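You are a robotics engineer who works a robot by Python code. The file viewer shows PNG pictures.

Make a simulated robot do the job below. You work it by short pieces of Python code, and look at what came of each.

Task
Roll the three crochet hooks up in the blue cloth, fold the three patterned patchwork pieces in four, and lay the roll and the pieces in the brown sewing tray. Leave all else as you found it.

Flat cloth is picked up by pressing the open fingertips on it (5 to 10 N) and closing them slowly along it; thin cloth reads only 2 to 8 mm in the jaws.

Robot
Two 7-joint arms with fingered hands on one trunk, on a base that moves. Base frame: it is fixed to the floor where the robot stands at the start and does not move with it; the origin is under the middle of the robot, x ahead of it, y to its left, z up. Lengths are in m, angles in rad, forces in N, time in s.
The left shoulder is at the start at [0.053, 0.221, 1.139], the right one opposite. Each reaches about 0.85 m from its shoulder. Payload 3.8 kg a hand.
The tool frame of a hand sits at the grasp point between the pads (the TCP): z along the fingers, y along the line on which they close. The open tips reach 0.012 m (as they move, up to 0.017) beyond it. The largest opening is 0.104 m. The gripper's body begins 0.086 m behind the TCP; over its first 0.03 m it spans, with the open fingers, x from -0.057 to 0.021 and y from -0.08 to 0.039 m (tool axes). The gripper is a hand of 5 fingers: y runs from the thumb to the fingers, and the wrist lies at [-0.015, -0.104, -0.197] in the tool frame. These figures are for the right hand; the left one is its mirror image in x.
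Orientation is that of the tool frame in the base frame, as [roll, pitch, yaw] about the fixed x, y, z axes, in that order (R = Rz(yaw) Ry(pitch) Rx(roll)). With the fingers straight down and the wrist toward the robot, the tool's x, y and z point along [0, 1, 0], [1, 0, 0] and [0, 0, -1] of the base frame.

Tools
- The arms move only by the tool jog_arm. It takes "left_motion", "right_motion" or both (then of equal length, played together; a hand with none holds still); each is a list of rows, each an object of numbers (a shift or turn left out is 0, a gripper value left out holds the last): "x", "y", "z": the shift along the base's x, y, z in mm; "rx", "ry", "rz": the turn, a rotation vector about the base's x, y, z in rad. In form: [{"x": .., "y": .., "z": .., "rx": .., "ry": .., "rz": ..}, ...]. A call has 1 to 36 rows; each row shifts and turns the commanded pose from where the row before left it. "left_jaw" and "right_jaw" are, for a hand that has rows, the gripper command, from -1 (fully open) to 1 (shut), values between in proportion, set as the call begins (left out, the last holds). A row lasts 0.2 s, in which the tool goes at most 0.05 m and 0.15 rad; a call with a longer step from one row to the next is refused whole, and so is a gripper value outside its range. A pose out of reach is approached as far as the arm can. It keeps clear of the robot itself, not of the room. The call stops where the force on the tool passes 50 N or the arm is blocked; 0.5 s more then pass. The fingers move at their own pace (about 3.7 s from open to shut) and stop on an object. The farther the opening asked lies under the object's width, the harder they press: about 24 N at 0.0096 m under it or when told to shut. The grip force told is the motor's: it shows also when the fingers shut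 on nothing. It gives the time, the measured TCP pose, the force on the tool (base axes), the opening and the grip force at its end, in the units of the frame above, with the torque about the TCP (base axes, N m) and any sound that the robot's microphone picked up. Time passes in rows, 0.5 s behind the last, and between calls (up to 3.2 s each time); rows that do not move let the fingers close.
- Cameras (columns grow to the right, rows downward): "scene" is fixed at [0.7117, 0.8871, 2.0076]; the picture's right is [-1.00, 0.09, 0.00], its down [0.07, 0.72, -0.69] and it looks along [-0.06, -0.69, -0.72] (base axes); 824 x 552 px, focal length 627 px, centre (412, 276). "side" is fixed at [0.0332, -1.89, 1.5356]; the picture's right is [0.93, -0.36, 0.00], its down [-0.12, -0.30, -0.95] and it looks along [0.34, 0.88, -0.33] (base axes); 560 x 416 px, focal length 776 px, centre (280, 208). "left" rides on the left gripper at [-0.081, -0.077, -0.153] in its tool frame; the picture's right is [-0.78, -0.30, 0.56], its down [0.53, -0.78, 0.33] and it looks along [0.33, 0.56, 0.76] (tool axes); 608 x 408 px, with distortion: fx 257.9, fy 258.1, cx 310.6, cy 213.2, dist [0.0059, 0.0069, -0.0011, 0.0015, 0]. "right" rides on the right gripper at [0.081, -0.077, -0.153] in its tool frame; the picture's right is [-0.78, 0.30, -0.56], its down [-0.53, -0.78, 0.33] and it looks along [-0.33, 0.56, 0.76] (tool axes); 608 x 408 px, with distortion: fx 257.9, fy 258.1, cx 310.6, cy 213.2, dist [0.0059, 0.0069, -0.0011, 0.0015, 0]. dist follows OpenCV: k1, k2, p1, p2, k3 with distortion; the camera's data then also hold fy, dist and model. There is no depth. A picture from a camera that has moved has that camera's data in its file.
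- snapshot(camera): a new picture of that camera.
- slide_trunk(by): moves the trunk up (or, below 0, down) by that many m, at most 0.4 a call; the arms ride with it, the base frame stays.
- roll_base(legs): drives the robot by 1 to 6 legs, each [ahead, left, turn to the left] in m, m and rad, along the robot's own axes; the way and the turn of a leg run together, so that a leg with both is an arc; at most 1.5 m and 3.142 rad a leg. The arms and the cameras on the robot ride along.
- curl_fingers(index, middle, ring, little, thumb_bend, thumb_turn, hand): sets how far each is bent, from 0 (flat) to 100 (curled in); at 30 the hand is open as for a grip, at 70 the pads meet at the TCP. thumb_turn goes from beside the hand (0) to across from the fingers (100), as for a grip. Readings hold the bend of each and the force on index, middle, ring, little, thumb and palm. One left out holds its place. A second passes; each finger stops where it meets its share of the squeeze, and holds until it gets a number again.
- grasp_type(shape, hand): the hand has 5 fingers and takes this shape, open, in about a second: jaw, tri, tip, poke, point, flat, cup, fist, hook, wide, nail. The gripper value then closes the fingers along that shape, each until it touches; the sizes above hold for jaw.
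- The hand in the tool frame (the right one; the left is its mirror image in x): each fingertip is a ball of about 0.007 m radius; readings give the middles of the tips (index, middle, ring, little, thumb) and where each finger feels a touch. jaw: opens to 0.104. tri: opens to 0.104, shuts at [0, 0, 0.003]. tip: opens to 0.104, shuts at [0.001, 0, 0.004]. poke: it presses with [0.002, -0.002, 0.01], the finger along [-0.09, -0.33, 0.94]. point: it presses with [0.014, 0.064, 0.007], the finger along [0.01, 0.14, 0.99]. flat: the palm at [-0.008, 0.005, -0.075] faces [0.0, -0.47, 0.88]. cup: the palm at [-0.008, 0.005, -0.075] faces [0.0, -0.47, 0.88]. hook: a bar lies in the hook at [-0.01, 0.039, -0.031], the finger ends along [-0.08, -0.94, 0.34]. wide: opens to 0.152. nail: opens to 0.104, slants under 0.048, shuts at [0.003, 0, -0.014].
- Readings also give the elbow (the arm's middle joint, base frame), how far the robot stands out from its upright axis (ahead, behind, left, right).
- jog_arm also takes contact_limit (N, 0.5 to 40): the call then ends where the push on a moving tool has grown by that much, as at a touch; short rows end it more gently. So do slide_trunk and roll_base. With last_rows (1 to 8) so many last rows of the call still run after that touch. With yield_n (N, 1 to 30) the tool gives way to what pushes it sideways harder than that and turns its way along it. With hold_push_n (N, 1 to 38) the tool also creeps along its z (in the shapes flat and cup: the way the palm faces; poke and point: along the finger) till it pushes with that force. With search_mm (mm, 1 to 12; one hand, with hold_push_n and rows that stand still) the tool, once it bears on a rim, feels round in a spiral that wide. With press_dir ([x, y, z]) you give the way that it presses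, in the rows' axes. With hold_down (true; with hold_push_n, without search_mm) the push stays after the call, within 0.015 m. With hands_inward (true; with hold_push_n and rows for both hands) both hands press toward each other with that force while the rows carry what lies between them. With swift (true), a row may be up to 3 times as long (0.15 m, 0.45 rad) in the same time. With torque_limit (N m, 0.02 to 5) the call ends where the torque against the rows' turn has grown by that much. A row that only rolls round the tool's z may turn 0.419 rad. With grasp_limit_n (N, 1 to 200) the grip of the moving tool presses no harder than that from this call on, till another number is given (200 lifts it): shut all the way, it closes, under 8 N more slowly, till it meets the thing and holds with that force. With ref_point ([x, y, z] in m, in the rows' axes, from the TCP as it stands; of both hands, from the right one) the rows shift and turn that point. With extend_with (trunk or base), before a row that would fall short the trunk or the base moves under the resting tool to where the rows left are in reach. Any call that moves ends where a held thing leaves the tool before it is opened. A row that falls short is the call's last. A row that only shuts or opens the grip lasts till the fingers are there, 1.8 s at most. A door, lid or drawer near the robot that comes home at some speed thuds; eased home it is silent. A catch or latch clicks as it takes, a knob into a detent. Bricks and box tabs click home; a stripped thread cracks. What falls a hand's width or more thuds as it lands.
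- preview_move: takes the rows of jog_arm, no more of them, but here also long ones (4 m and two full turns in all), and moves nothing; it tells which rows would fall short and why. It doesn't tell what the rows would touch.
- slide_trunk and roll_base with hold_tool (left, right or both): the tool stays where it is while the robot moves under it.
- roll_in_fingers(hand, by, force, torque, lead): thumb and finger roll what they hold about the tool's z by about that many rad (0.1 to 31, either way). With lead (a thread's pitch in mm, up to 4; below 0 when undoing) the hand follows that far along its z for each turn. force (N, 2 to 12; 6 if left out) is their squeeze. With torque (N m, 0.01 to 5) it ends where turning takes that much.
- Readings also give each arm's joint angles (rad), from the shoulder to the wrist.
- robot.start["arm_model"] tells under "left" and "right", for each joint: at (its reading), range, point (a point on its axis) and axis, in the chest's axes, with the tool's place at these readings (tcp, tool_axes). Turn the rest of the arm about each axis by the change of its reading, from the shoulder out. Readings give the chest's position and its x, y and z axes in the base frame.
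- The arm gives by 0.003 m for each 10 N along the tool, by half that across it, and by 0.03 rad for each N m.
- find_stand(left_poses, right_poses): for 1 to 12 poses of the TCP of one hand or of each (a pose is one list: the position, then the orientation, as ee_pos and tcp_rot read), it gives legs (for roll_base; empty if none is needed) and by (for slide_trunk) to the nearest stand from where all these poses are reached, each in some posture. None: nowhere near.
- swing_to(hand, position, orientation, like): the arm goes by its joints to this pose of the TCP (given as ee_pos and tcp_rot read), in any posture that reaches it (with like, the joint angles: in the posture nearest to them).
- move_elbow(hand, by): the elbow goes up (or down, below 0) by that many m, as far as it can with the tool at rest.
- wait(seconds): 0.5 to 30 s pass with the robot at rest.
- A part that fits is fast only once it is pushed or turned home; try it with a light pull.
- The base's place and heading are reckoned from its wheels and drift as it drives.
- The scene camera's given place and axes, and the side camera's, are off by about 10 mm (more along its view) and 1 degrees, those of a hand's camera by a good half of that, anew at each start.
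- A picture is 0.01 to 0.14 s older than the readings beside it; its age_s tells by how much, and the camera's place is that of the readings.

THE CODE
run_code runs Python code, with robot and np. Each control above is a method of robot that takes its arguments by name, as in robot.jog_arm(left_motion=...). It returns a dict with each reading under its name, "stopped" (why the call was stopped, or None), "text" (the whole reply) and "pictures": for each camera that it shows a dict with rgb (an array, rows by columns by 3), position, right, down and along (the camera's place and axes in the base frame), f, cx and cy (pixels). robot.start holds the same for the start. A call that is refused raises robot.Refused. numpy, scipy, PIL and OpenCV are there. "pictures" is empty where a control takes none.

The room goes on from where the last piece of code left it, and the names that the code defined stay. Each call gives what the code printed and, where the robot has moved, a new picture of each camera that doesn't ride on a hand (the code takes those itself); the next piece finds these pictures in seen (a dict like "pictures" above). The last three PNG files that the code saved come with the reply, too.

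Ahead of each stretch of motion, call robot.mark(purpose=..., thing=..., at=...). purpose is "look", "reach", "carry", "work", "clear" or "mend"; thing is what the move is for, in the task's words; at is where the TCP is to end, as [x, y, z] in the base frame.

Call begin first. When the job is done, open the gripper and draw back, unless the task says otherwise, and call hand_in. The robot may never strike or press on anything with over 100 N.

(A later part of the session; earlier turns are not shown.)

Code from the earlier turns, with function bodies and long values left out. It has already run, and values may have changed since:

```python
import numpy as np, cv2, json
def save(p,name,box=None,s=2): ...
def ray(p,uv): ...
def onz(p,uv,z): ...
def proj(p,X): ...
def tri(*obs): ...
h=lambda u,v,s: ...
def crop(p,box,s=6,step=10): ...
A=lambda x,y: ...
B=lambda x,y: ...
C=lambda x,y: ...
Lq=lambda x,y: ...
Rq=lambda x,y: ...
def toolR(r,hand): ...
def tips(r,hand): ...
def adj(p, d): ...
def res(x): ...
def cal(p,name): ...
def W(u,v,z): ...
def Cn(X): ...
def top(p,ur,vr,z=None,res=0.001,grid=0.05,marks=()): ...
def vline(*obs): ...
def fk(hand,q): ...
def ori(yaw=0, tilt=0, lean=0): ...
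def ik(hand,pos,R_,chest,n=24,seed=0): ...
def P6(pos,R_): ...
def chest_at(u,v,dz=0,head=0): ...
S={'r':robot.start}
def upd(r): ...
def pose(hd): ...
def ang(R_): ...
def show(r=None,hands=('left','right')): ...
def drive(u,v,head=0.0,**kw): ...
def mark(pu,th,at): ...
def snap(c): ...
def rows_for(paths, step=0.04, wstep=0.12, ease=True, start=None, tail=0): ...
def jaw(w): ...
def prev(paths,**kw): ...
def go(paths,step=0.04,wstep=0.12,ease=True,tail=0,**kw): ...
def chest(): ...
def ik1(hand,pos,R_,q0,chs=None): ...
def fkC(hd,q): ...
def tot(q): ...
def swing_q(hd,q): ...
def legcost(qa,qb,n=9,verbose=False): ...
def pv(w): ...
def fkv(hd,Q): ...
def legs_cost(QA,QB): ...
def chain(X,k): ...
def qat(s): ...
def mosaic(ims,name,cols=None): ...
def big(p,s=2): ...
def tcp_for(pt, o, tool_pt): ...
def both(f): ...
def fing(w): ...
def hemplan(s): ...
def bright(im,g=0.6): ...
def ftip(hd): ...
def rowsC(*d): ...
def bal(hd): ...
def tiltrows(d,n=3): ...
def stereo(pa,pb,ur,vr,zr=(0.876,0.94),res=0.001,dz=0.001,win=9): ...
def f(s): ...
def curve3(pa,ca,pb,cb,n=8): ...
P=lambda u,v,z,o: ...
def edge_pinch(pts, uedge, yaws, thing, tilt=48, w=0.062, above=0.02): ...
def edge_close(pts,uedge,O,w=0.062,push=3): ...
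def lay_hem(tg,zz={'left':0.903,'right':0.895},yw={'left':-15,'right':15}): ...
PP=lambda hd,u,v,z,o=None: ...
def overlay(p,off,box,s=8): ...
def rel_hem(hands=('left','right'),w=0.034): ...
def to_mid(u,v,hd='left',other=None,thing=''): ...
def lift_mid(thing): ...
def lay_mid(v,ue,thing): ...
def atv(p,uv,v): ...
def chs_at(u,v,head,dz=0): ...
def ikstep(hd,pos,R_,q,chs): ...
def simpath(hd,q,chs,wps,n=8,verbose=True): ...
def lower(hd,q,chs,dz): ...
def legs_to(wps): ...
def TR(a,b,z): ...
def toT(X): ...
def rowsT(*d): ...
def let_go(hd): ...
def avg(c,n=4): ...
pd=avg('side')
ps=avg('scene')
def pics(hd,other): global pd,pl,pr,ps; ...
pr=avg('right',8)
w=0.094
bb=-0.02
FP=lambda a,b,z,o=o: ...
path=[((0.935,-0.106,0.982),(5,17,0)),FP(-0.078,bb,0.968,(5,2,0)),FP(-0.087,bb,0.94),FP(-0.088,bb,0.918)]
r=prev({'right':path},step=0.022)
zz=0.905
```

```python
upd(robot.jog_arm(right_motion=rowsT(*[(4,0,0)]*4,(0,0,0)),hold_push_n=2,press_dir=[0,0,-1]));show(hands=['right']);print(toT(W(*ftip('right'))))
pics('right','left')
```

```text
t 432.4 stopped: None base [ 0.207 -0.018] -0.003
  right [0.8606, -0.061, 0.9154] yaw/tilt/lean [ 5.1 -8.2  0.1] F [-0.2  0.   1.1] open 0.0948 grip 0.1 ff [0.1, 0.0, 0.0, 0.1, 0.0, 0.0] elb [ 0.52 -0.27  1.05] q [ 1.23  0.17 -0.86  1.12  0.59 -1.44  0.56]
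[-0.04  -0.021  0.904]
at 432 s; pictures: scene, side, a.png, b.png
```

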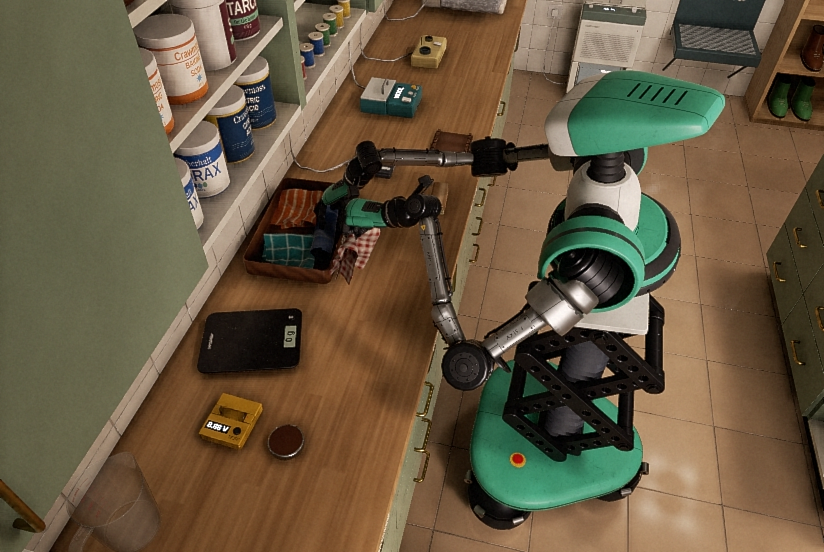

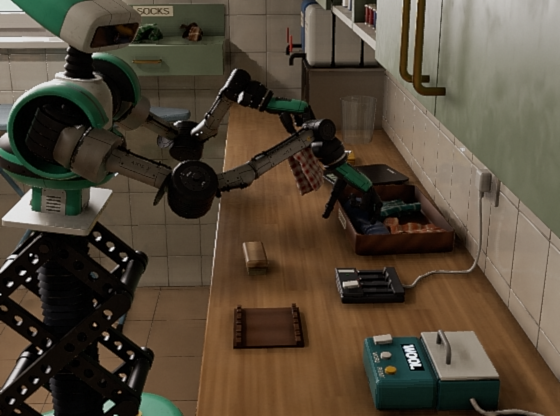

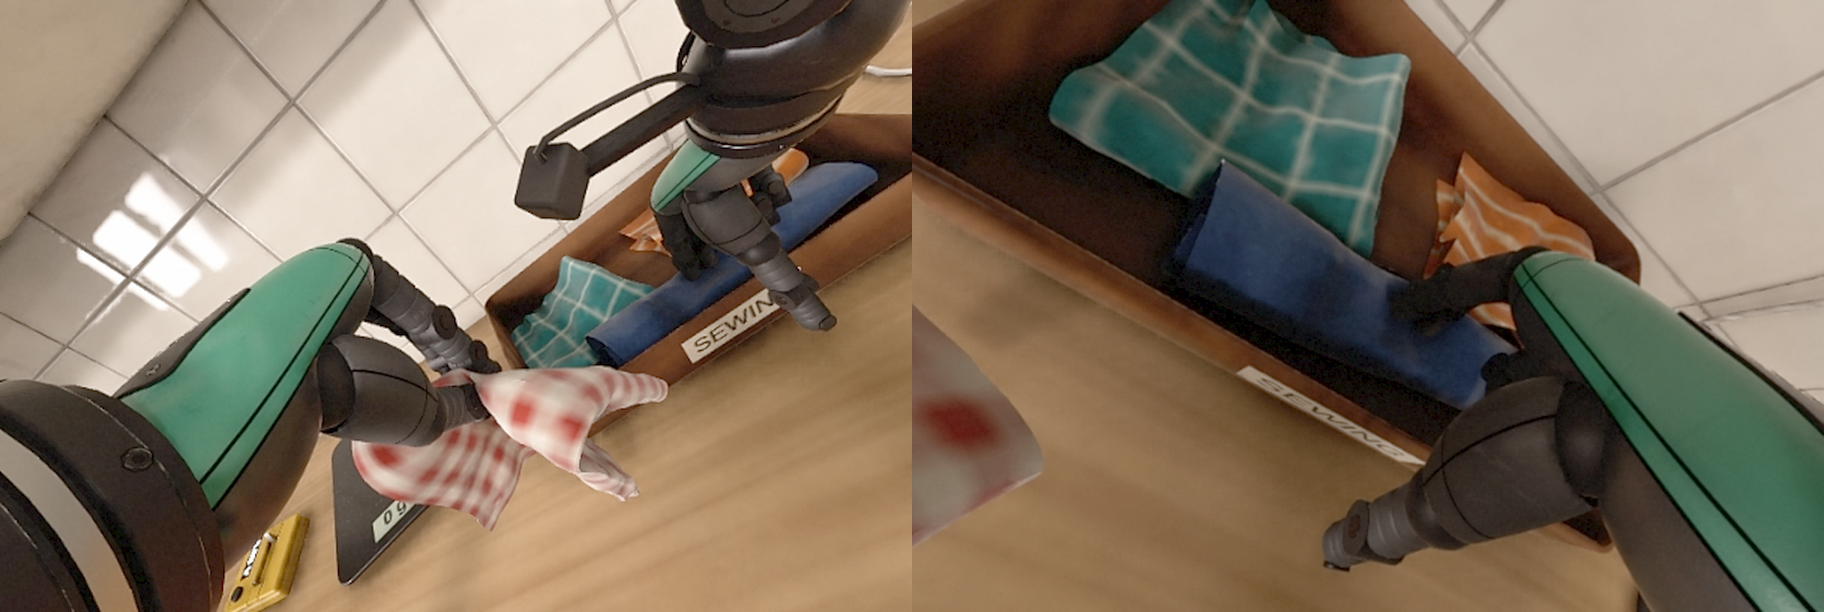

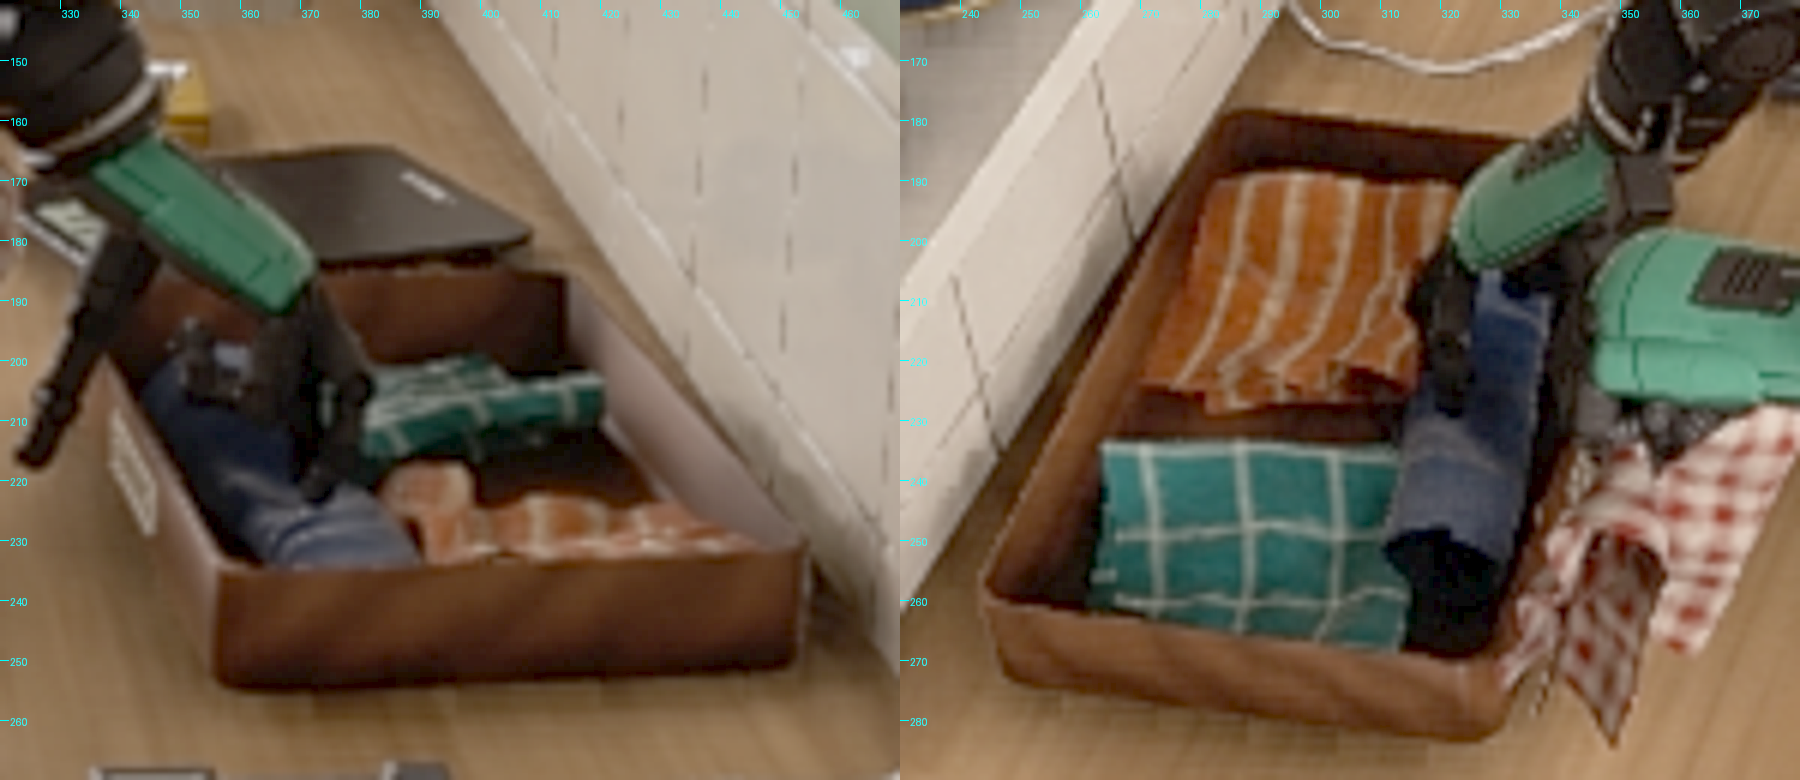

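```python
mark('clear','roll of blue cloth',(0.858,-0.062,0.975))
upd(robot.jog_arm(right_motion=rowsT((-0.5,0,2),(-0.5,0,3),(-0.5,0,5),(-0.5,0,9),(0,0,16),(0,0,16),(0,0,9))));show(hands=['right']);print(toT(W(*ftip('right'))))
pics('right','left')
```

```text
t 434.2 stopped: None base [ 0.207 -0.018] -0.003
  right [0.8591, -0.0606, 0.9744] yaw/tilt/lean [ 5.2 -8.3  0.2] F [ 0.1  0.3 -0.1] open 0.0942 grip 0.1 ff [0.0, 0.1, 0.1, 0.0, 0.1, 0.0] elb [ 0.53 -0.26  1.07] q [ 1.32  0.15 -0.81  1.14  0.62 -1.55  0.55]
[-0.042 -0.019  0.963]
at 434 s; pictures: scene, side, a.png, b.png
```

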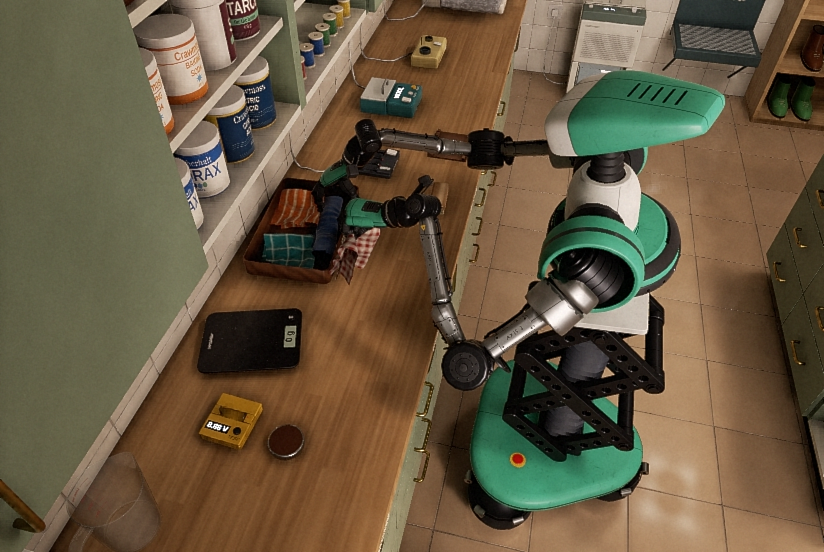

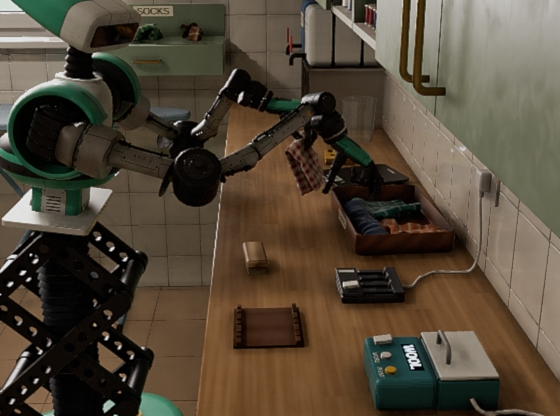

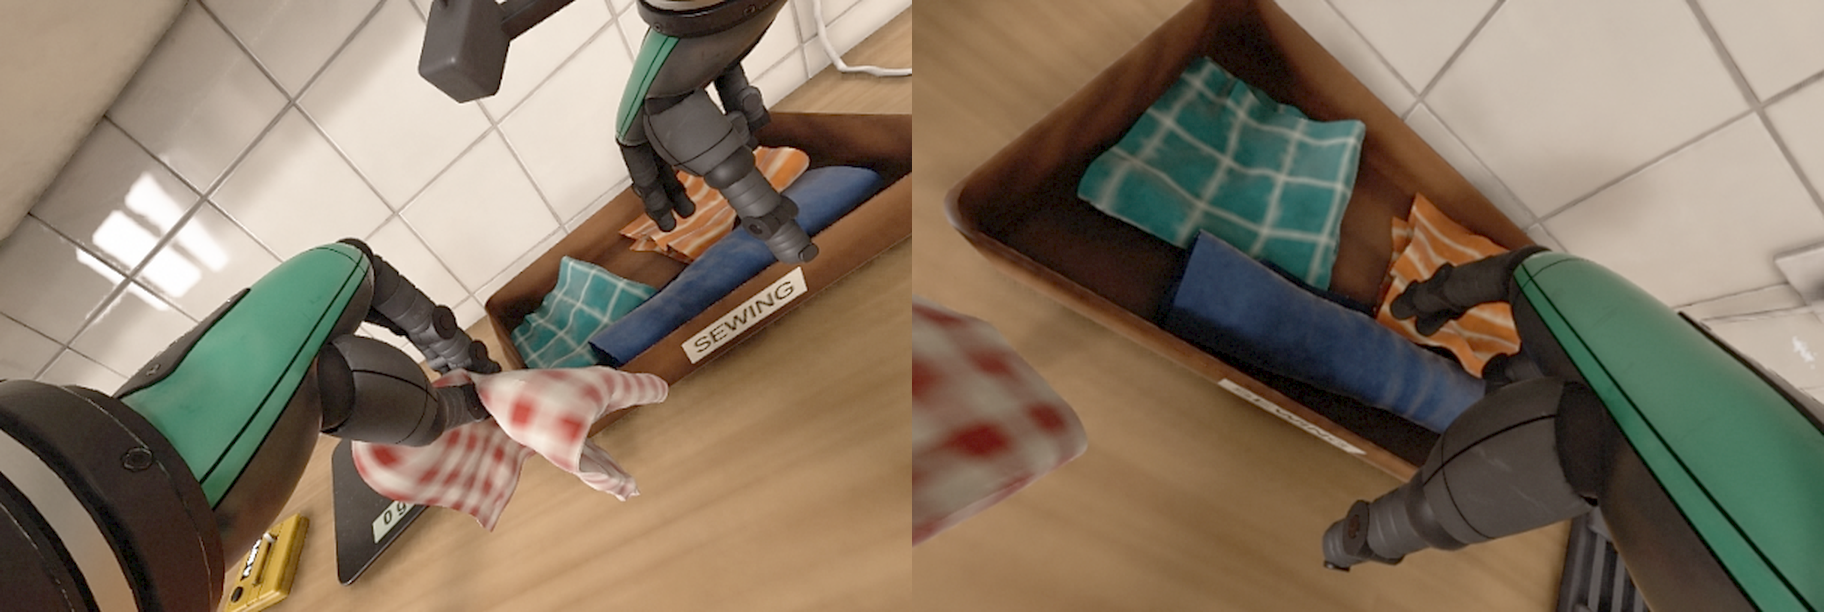

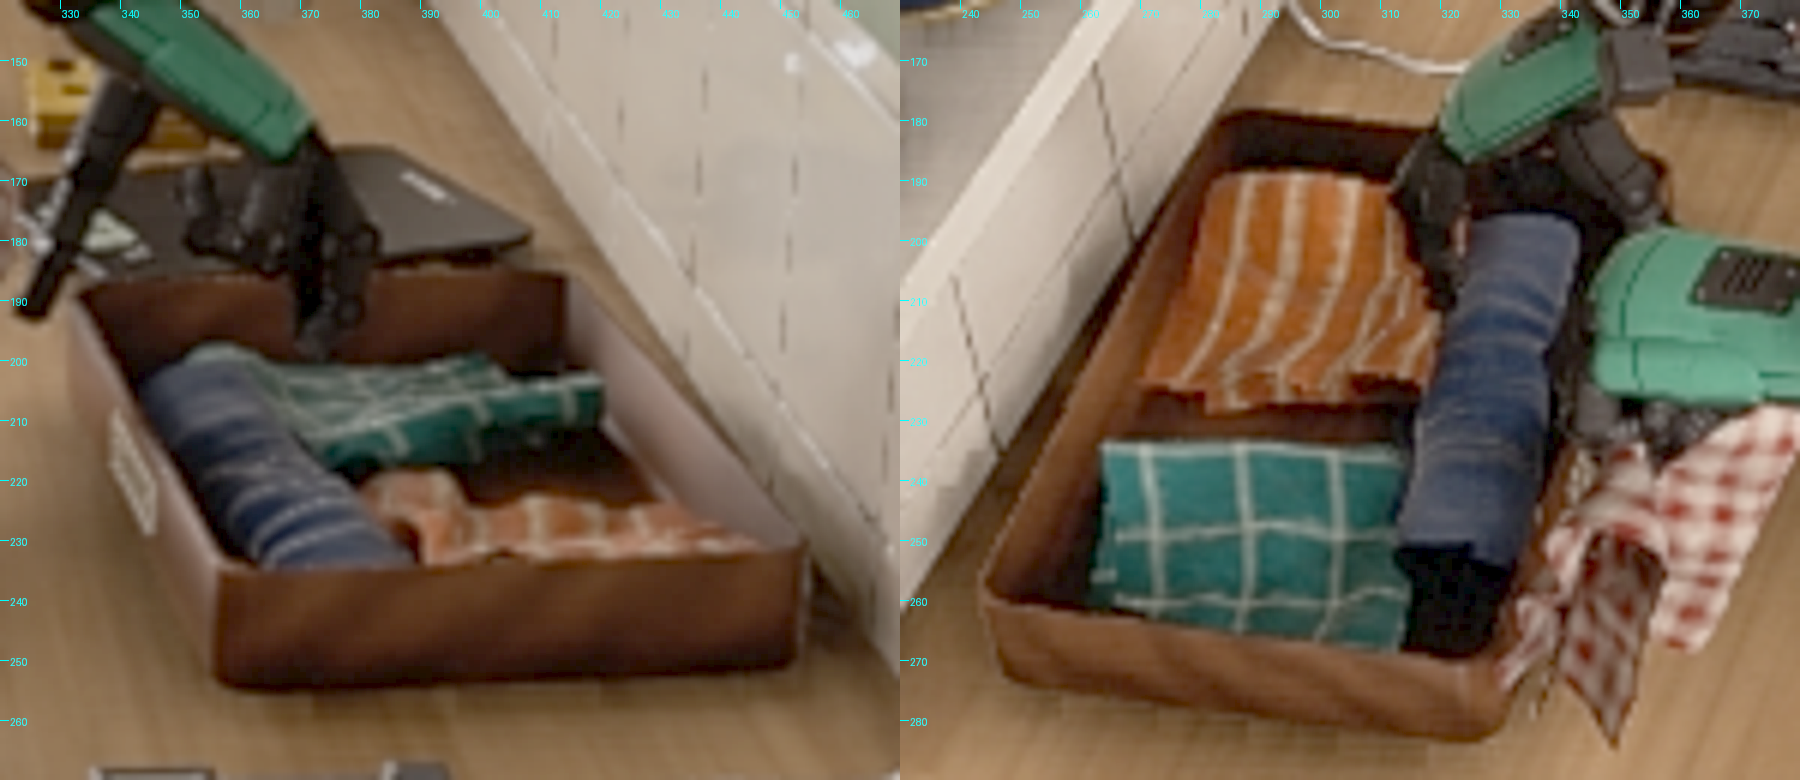

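```python
pr=avg('right',8);pl=avg('left',8)
bright(crop(pr,(0,0,420,300),4,20),0.45).save('a.png')
rim=[TR(a,b,0) for a in (-0.106,0.106) for b in (0,0.164)]
mosaic([bright(top(pr,(0.82,1.10),(-0.12,0.2),res=0.0005,z=z,marks=rim),0.45) for z in (0.895,0.915,0.935)],'b.png',3)
print(Cn(pr['position']))
mosaic([bright(crop(pd,(260,110,350,210),8,10),0.55),bright(crop(ps,(310,200,400,300),8,10),0.55)],'c.png',2)
```

```text
[0.805 0.016 1.127]
at 434 s; pictures: a.png, b.png, c.png
```

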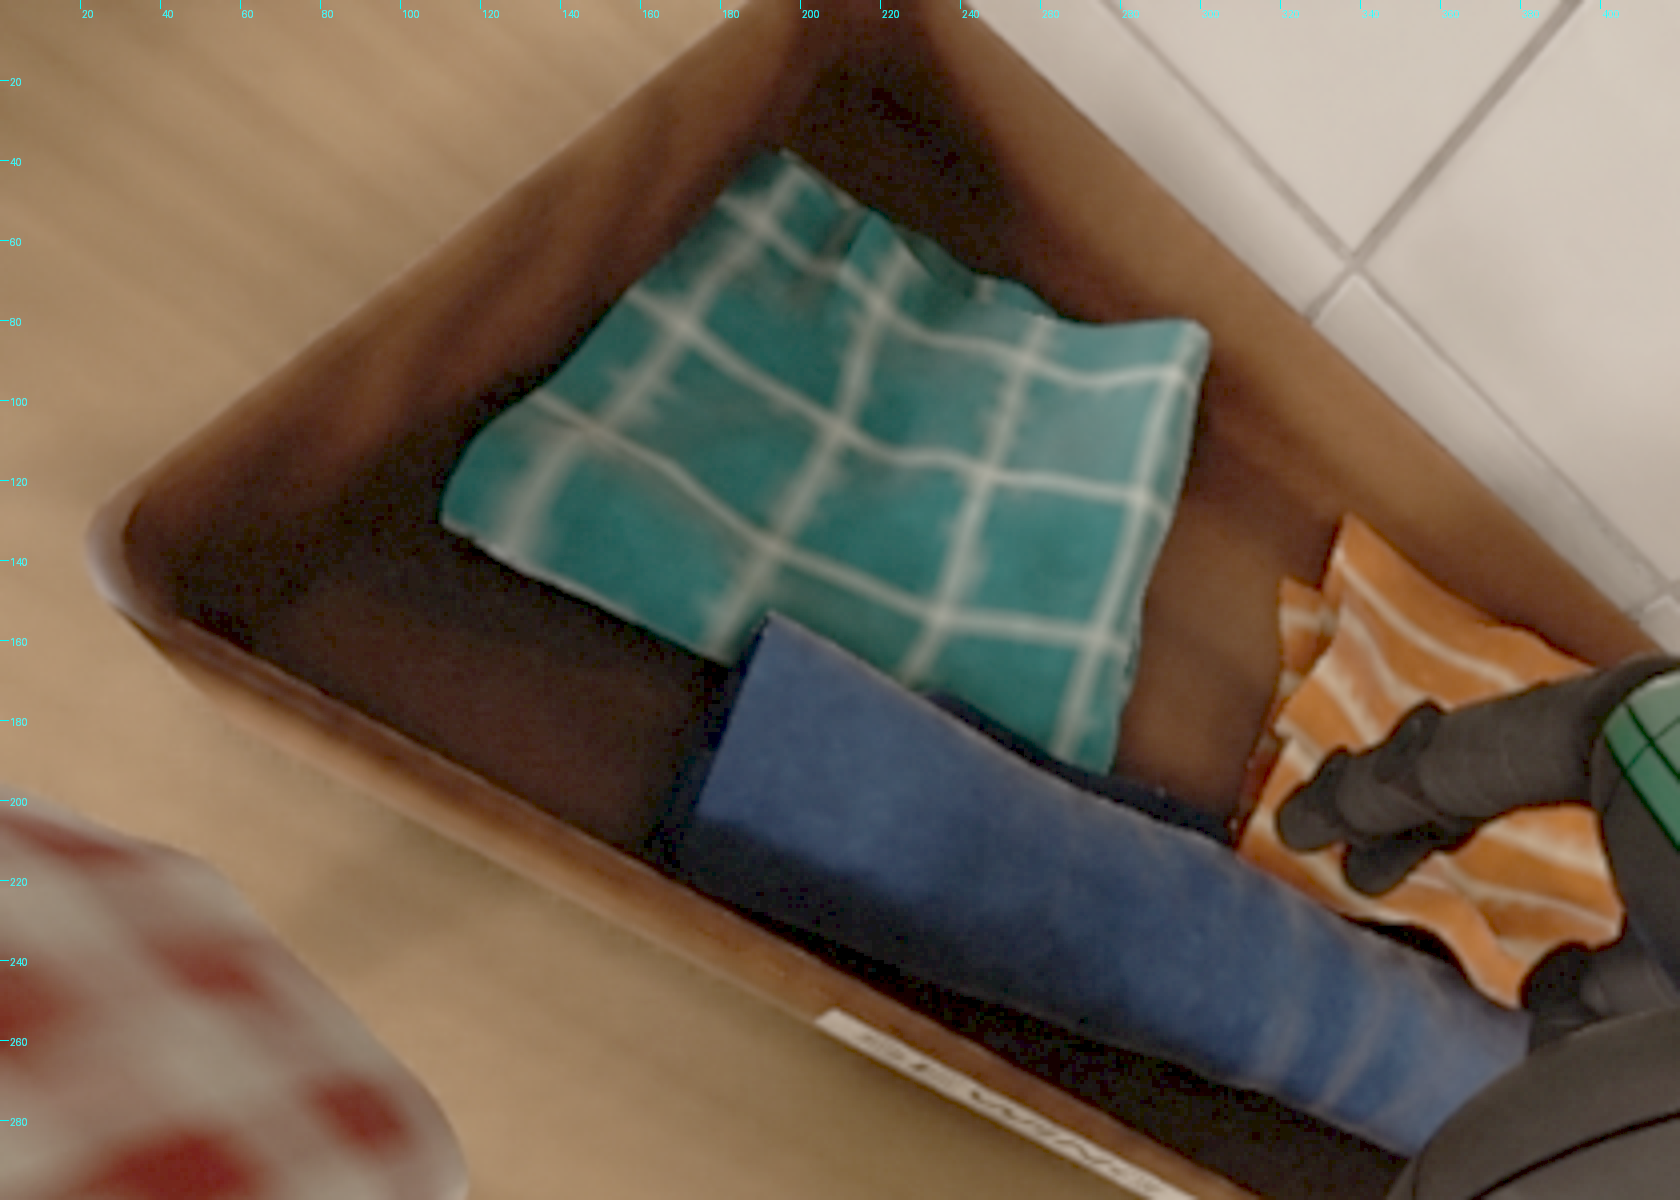

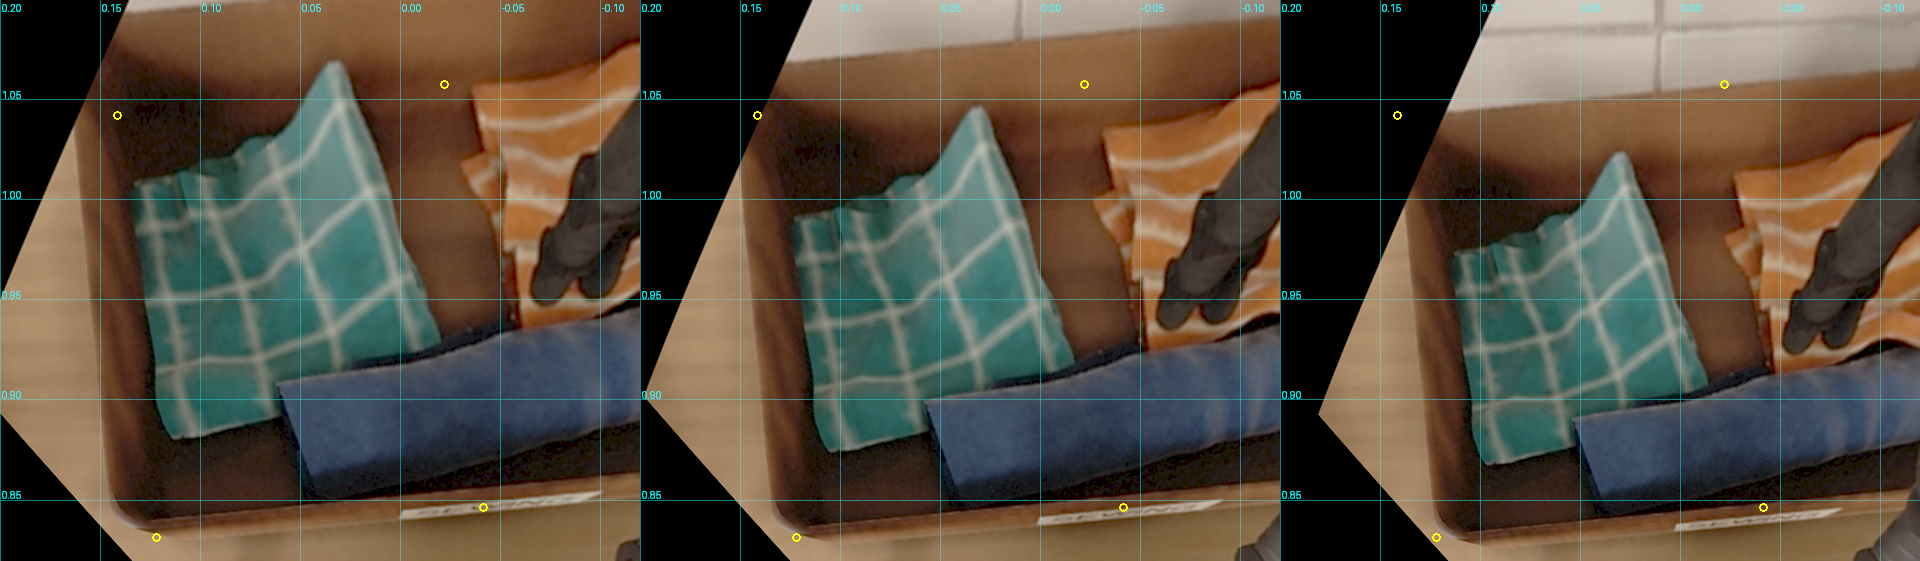

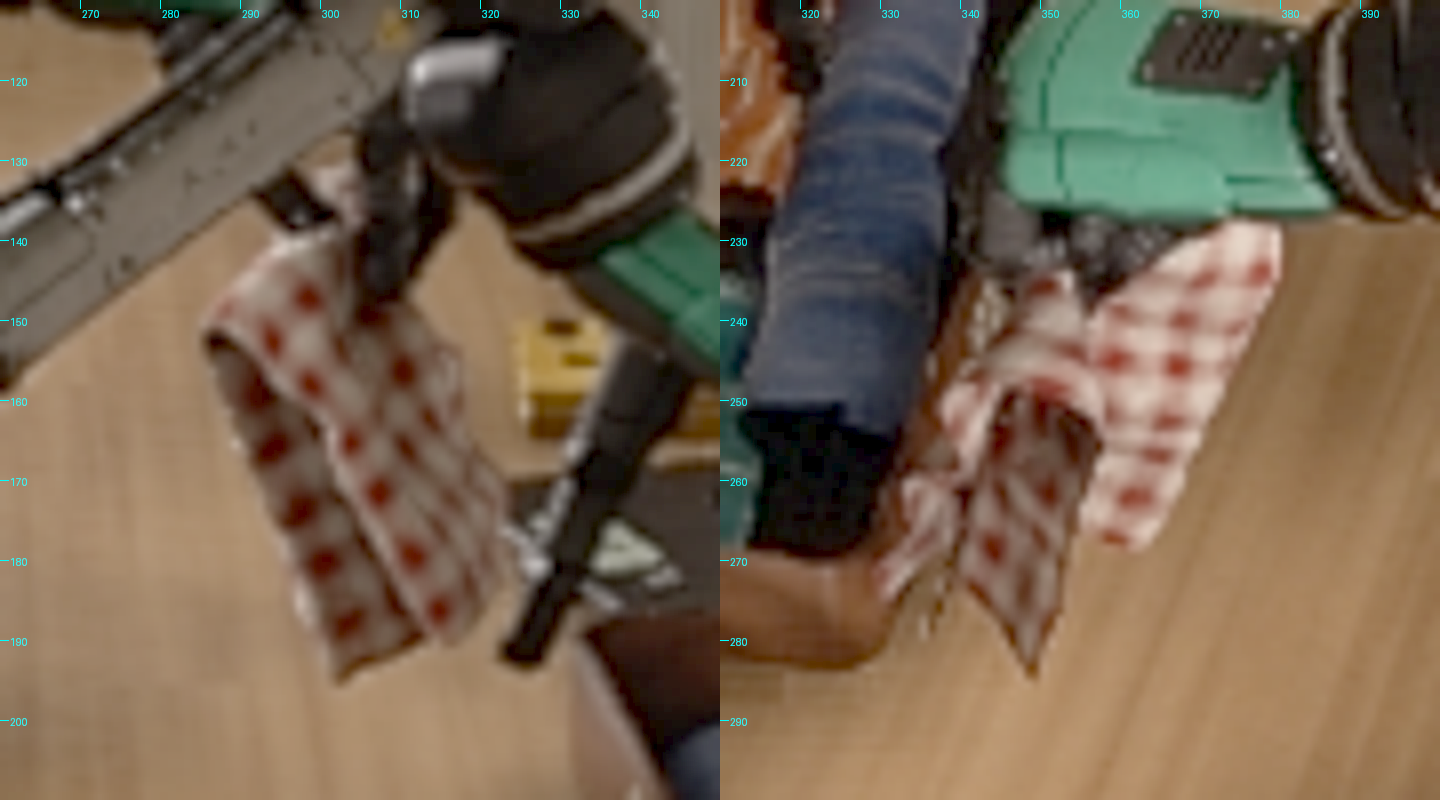

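```python
b=0.08
paths={'left':[((0.785,0.112,1.075),(-2,25,0)),(TR(-0.06,b+0.01,1.092),(2,28,0)),(TR(0.05,b,1.07),(4,33,0)),(TR(0.072,b,1.018),(4,36,0))],
       'right':[((0.825,-0.14,1.01),(5,0,0)),((0.775,-0.21,1.035),(5,12,0)),((0.745,-0.235,1.04),(5,19,0)),((0.74,-0.24,1.04),(5,20,0))]}
lp2=[(TR(0.048,b,1.003),(4,44,0)),(TR(0.02,b,0.98),(4,45,0)),(TR(0.003,b,0.957),(4,38,0)),(TR(0.0,b,0.937),(4,26,0))]
r=prev(paths,step=0.028)
for hd in paths:
    q=simpath(hd,np.array(S['r'][hd+'_joint angles']),chest(),[('p%d'%i,a[0],a[1]) for i,a in enumerate(paths[hd]+(lp2 if hd=='left' else []))])
```

```text
16 rows: every row is in reach
left fingertips at the last pose, as now bent (base frame): [[0.979, -0.283, 1.016], [0.987, -0.268, 1.018], [0.946, -0.237, 1.07], [0.945, -0.225, 1.073], [0.976, -0.27, 1.01]]
right fingertips at the last pose, as now bent (base frame): [[0.678, -0.467, 1.055], [0.675, -0.484, 1.055], [0.595, -0.481, 1.09], [0.589, -0.491, 1.096], [0.576, -0.451, 1.019]]
  l p0       err 0.000 elb [0.46 0.34 1.  ] maxv 0.35 q [ 0.94  0.55 -0.57  2.09  0.31 -1.53  0.7 ]
  l p1       err 0.000 elb [0.51 0.26 1.04] maxv 0.33 q [ 1.17  0.28 -0.72  1.62  0.13 -1.4   0.74]
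  l p2       err 0.000 elb [0.53 0.22 1.07] maxv 0.26 q [ 1.31  0.12 -0.76  1.06  0.02 -1.    0.78]
  l p3       err 0.000 elb [0.53 0.21 1.06] maxv 0.22 q [ 1.27  0.09 -0.79  0.92 -0.11 -0.82  0.89]
  l p4       err 0.000 elb [0.51 0.23 1.02] maxv 0.23 q [ 1.11  0.17 -0.82  1.14 -0.34 -0.81  1.08]
  l p5       err 0.000 elb [0.49 0.24 0.99] maxv 0.24 q [ 1.01  0.22 -0.83  1.28 -0.42 -0.85  1.13]
  l p6       err 0.000 elb [0.49 0.25 0.99] maxv 0.25 q [ 0.99  0.23 -0.83  1.33 -0.28 -0.93  1.04]
  l p7       err 0.000 elb [0.5  0.24 1.01] maxv 0.25 q [ 1.06  0.19 -0.81  1.23 -0.04 -1.03  0.87]
  r p0       err 0.000 elb [ 0.5  -0.35  1.05] maxv -0.27 q [ 1.18  0.45 -0.72  1.59  0.64 -1.6   0.58]
  r p1       err 0.000 elb [ 0.43 -0.43  1.03] maxv -0.36 q [ 0.95  0.76 -0.54  2.01  0.67 -1.5   0.62]
  r p2       err 0.000 elb [ 0.38 -0.47  1.03] maxv -0.44 q [ 0.75  0.94 -0.4   2.21  0.66 -1.36  0.68]
  r p3       err 0.000 elb [ 0.37 -0.47  1.03] maxv -0.47 q [ 0.71  0.97 -0.37  2.24  0.66 -1.33  0.69]
at 434 s; pictures: scene, side
```

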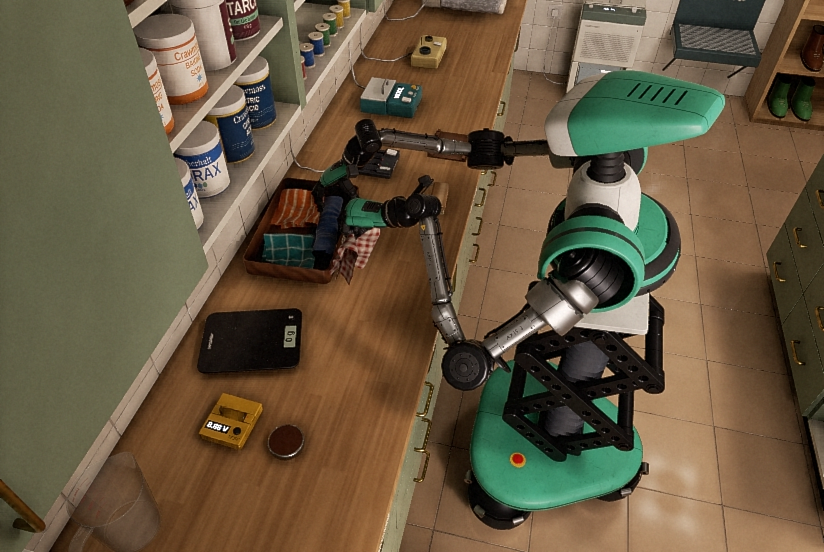

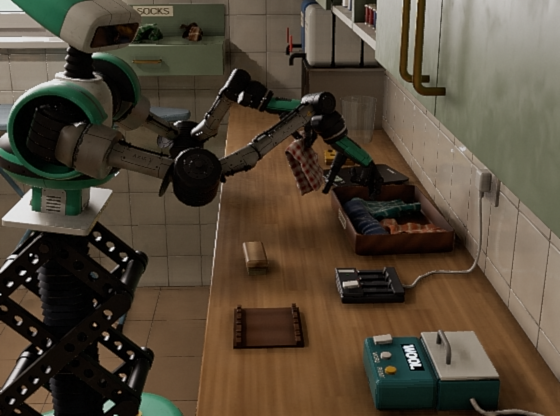

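```python
mark('carry','red checked patchwork piece',lp2[-1][0])
go(paths,step=0.028);show()
pics('left','right')
```

```text
t 438.5 stopped: None base [ 0.207 -0.018] -0.003
  left [1.016, 0.0545, 1.0193] yaw/tilt/lean [ 4.  36.   0.2] F [ 0.3  0.6 -0.5] open 0.0 grip 15.6 ff [0.0, 0.1, 0.1, 0.1, 0.0, 0.1] elb [0.53 0.21 1.06] q [ 1.26  0.09 -0.78  0.92 -0.11 -0.82  0.88]
  right [0.7399, -0.2398, 1.0399] yaw/tilt/lean [ 4.9 19.7  0. ] F [-0.1  0.6  0. ] open 0.0942 grip 0.0 ff [0.0, 0.0, 0.1, 0.0, 0.1, 0.0] elb [ 0.37 -0.47  1.03] q [ 0.72  0.97 -0.38  2.24  0.67 -1.34  0.7 ]
at 439 s; pictures: scene, side, a.png, b.png
```

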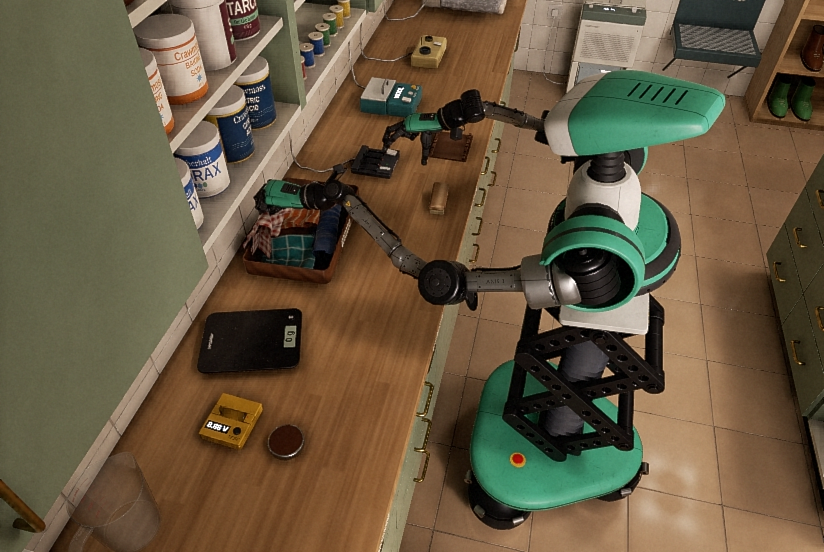

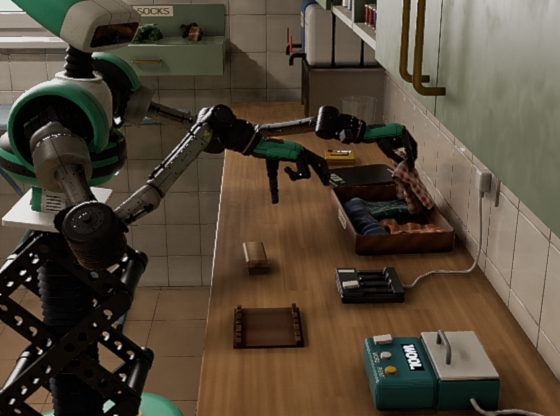

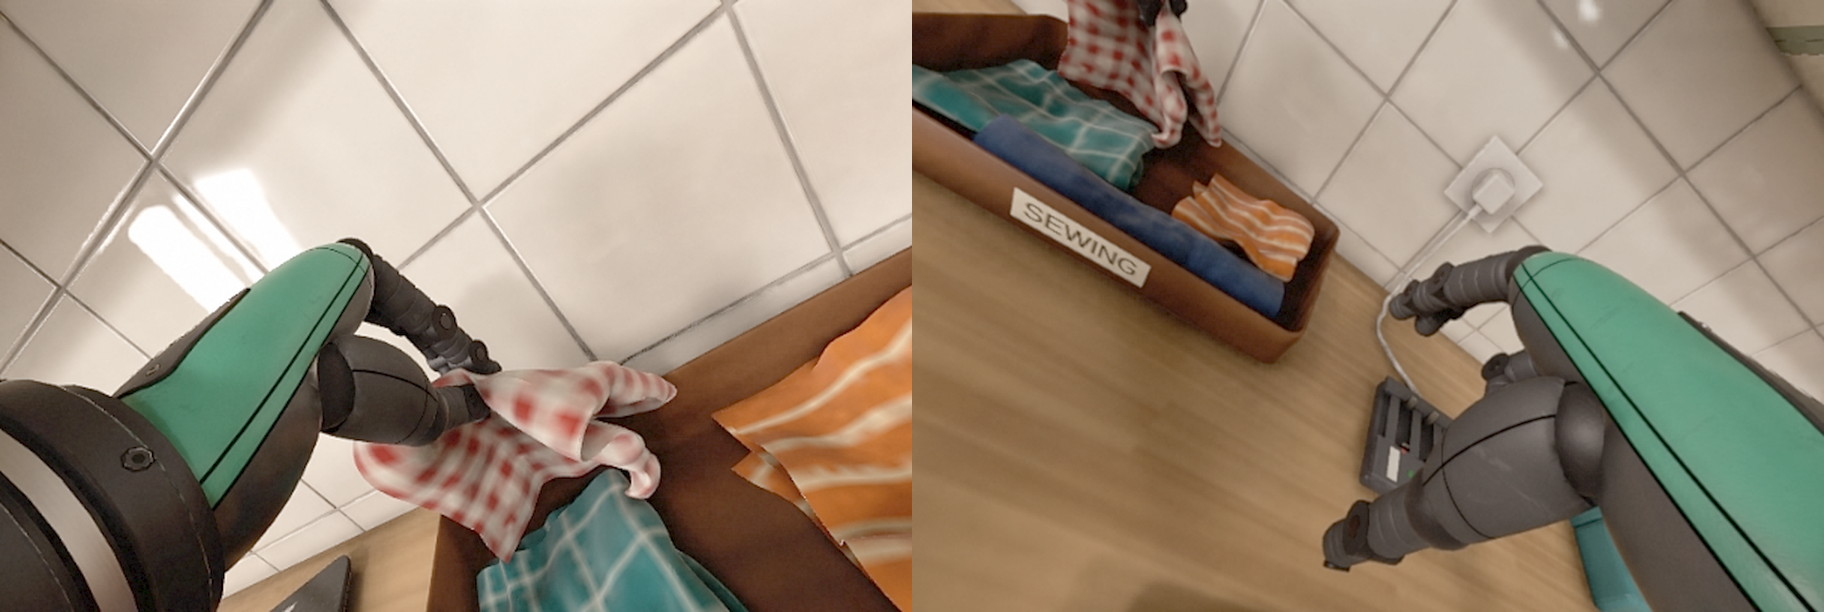

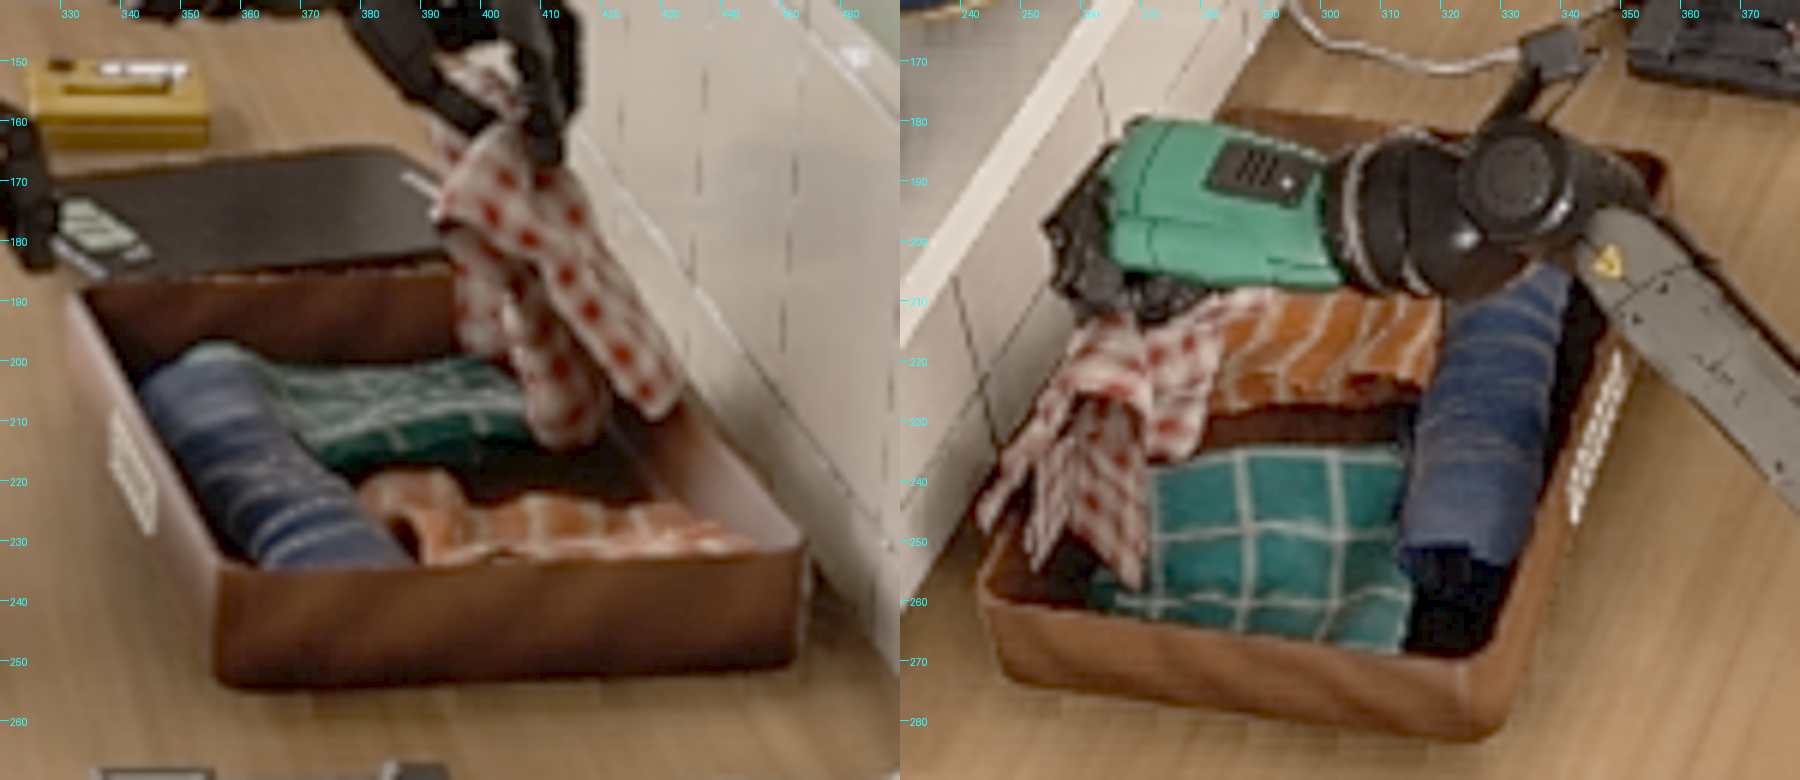

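```python
b=0.08
go({'left':[(TR(0.045,b,1.014),(4,41,0)),(TR(0.02,b,0.998),(4,45,0))]},step=0.011,wstep=0.06);show(hands=['left'])
pics('left','right')
```

```text
t 440.5 stopped: None base [ 0.207 -0.018] -0.003
  left [0.9643, 0.0492, 0.998] yaw/tilt/lean [ 4.  45.  -0.4] F [ 0.5  0.4 -0.5] open 0.0 grip 14.9 ff [0.1, 0.0, 0.0, 0.0, 0.0, 0.1] elb [0.49 0.25 1.  ] q [ 1.03  0.22 -0.83  1.31 -0.38 -0.88  1.1 ]
at 441 s; pictures: scene, side, a.png, b.png
```

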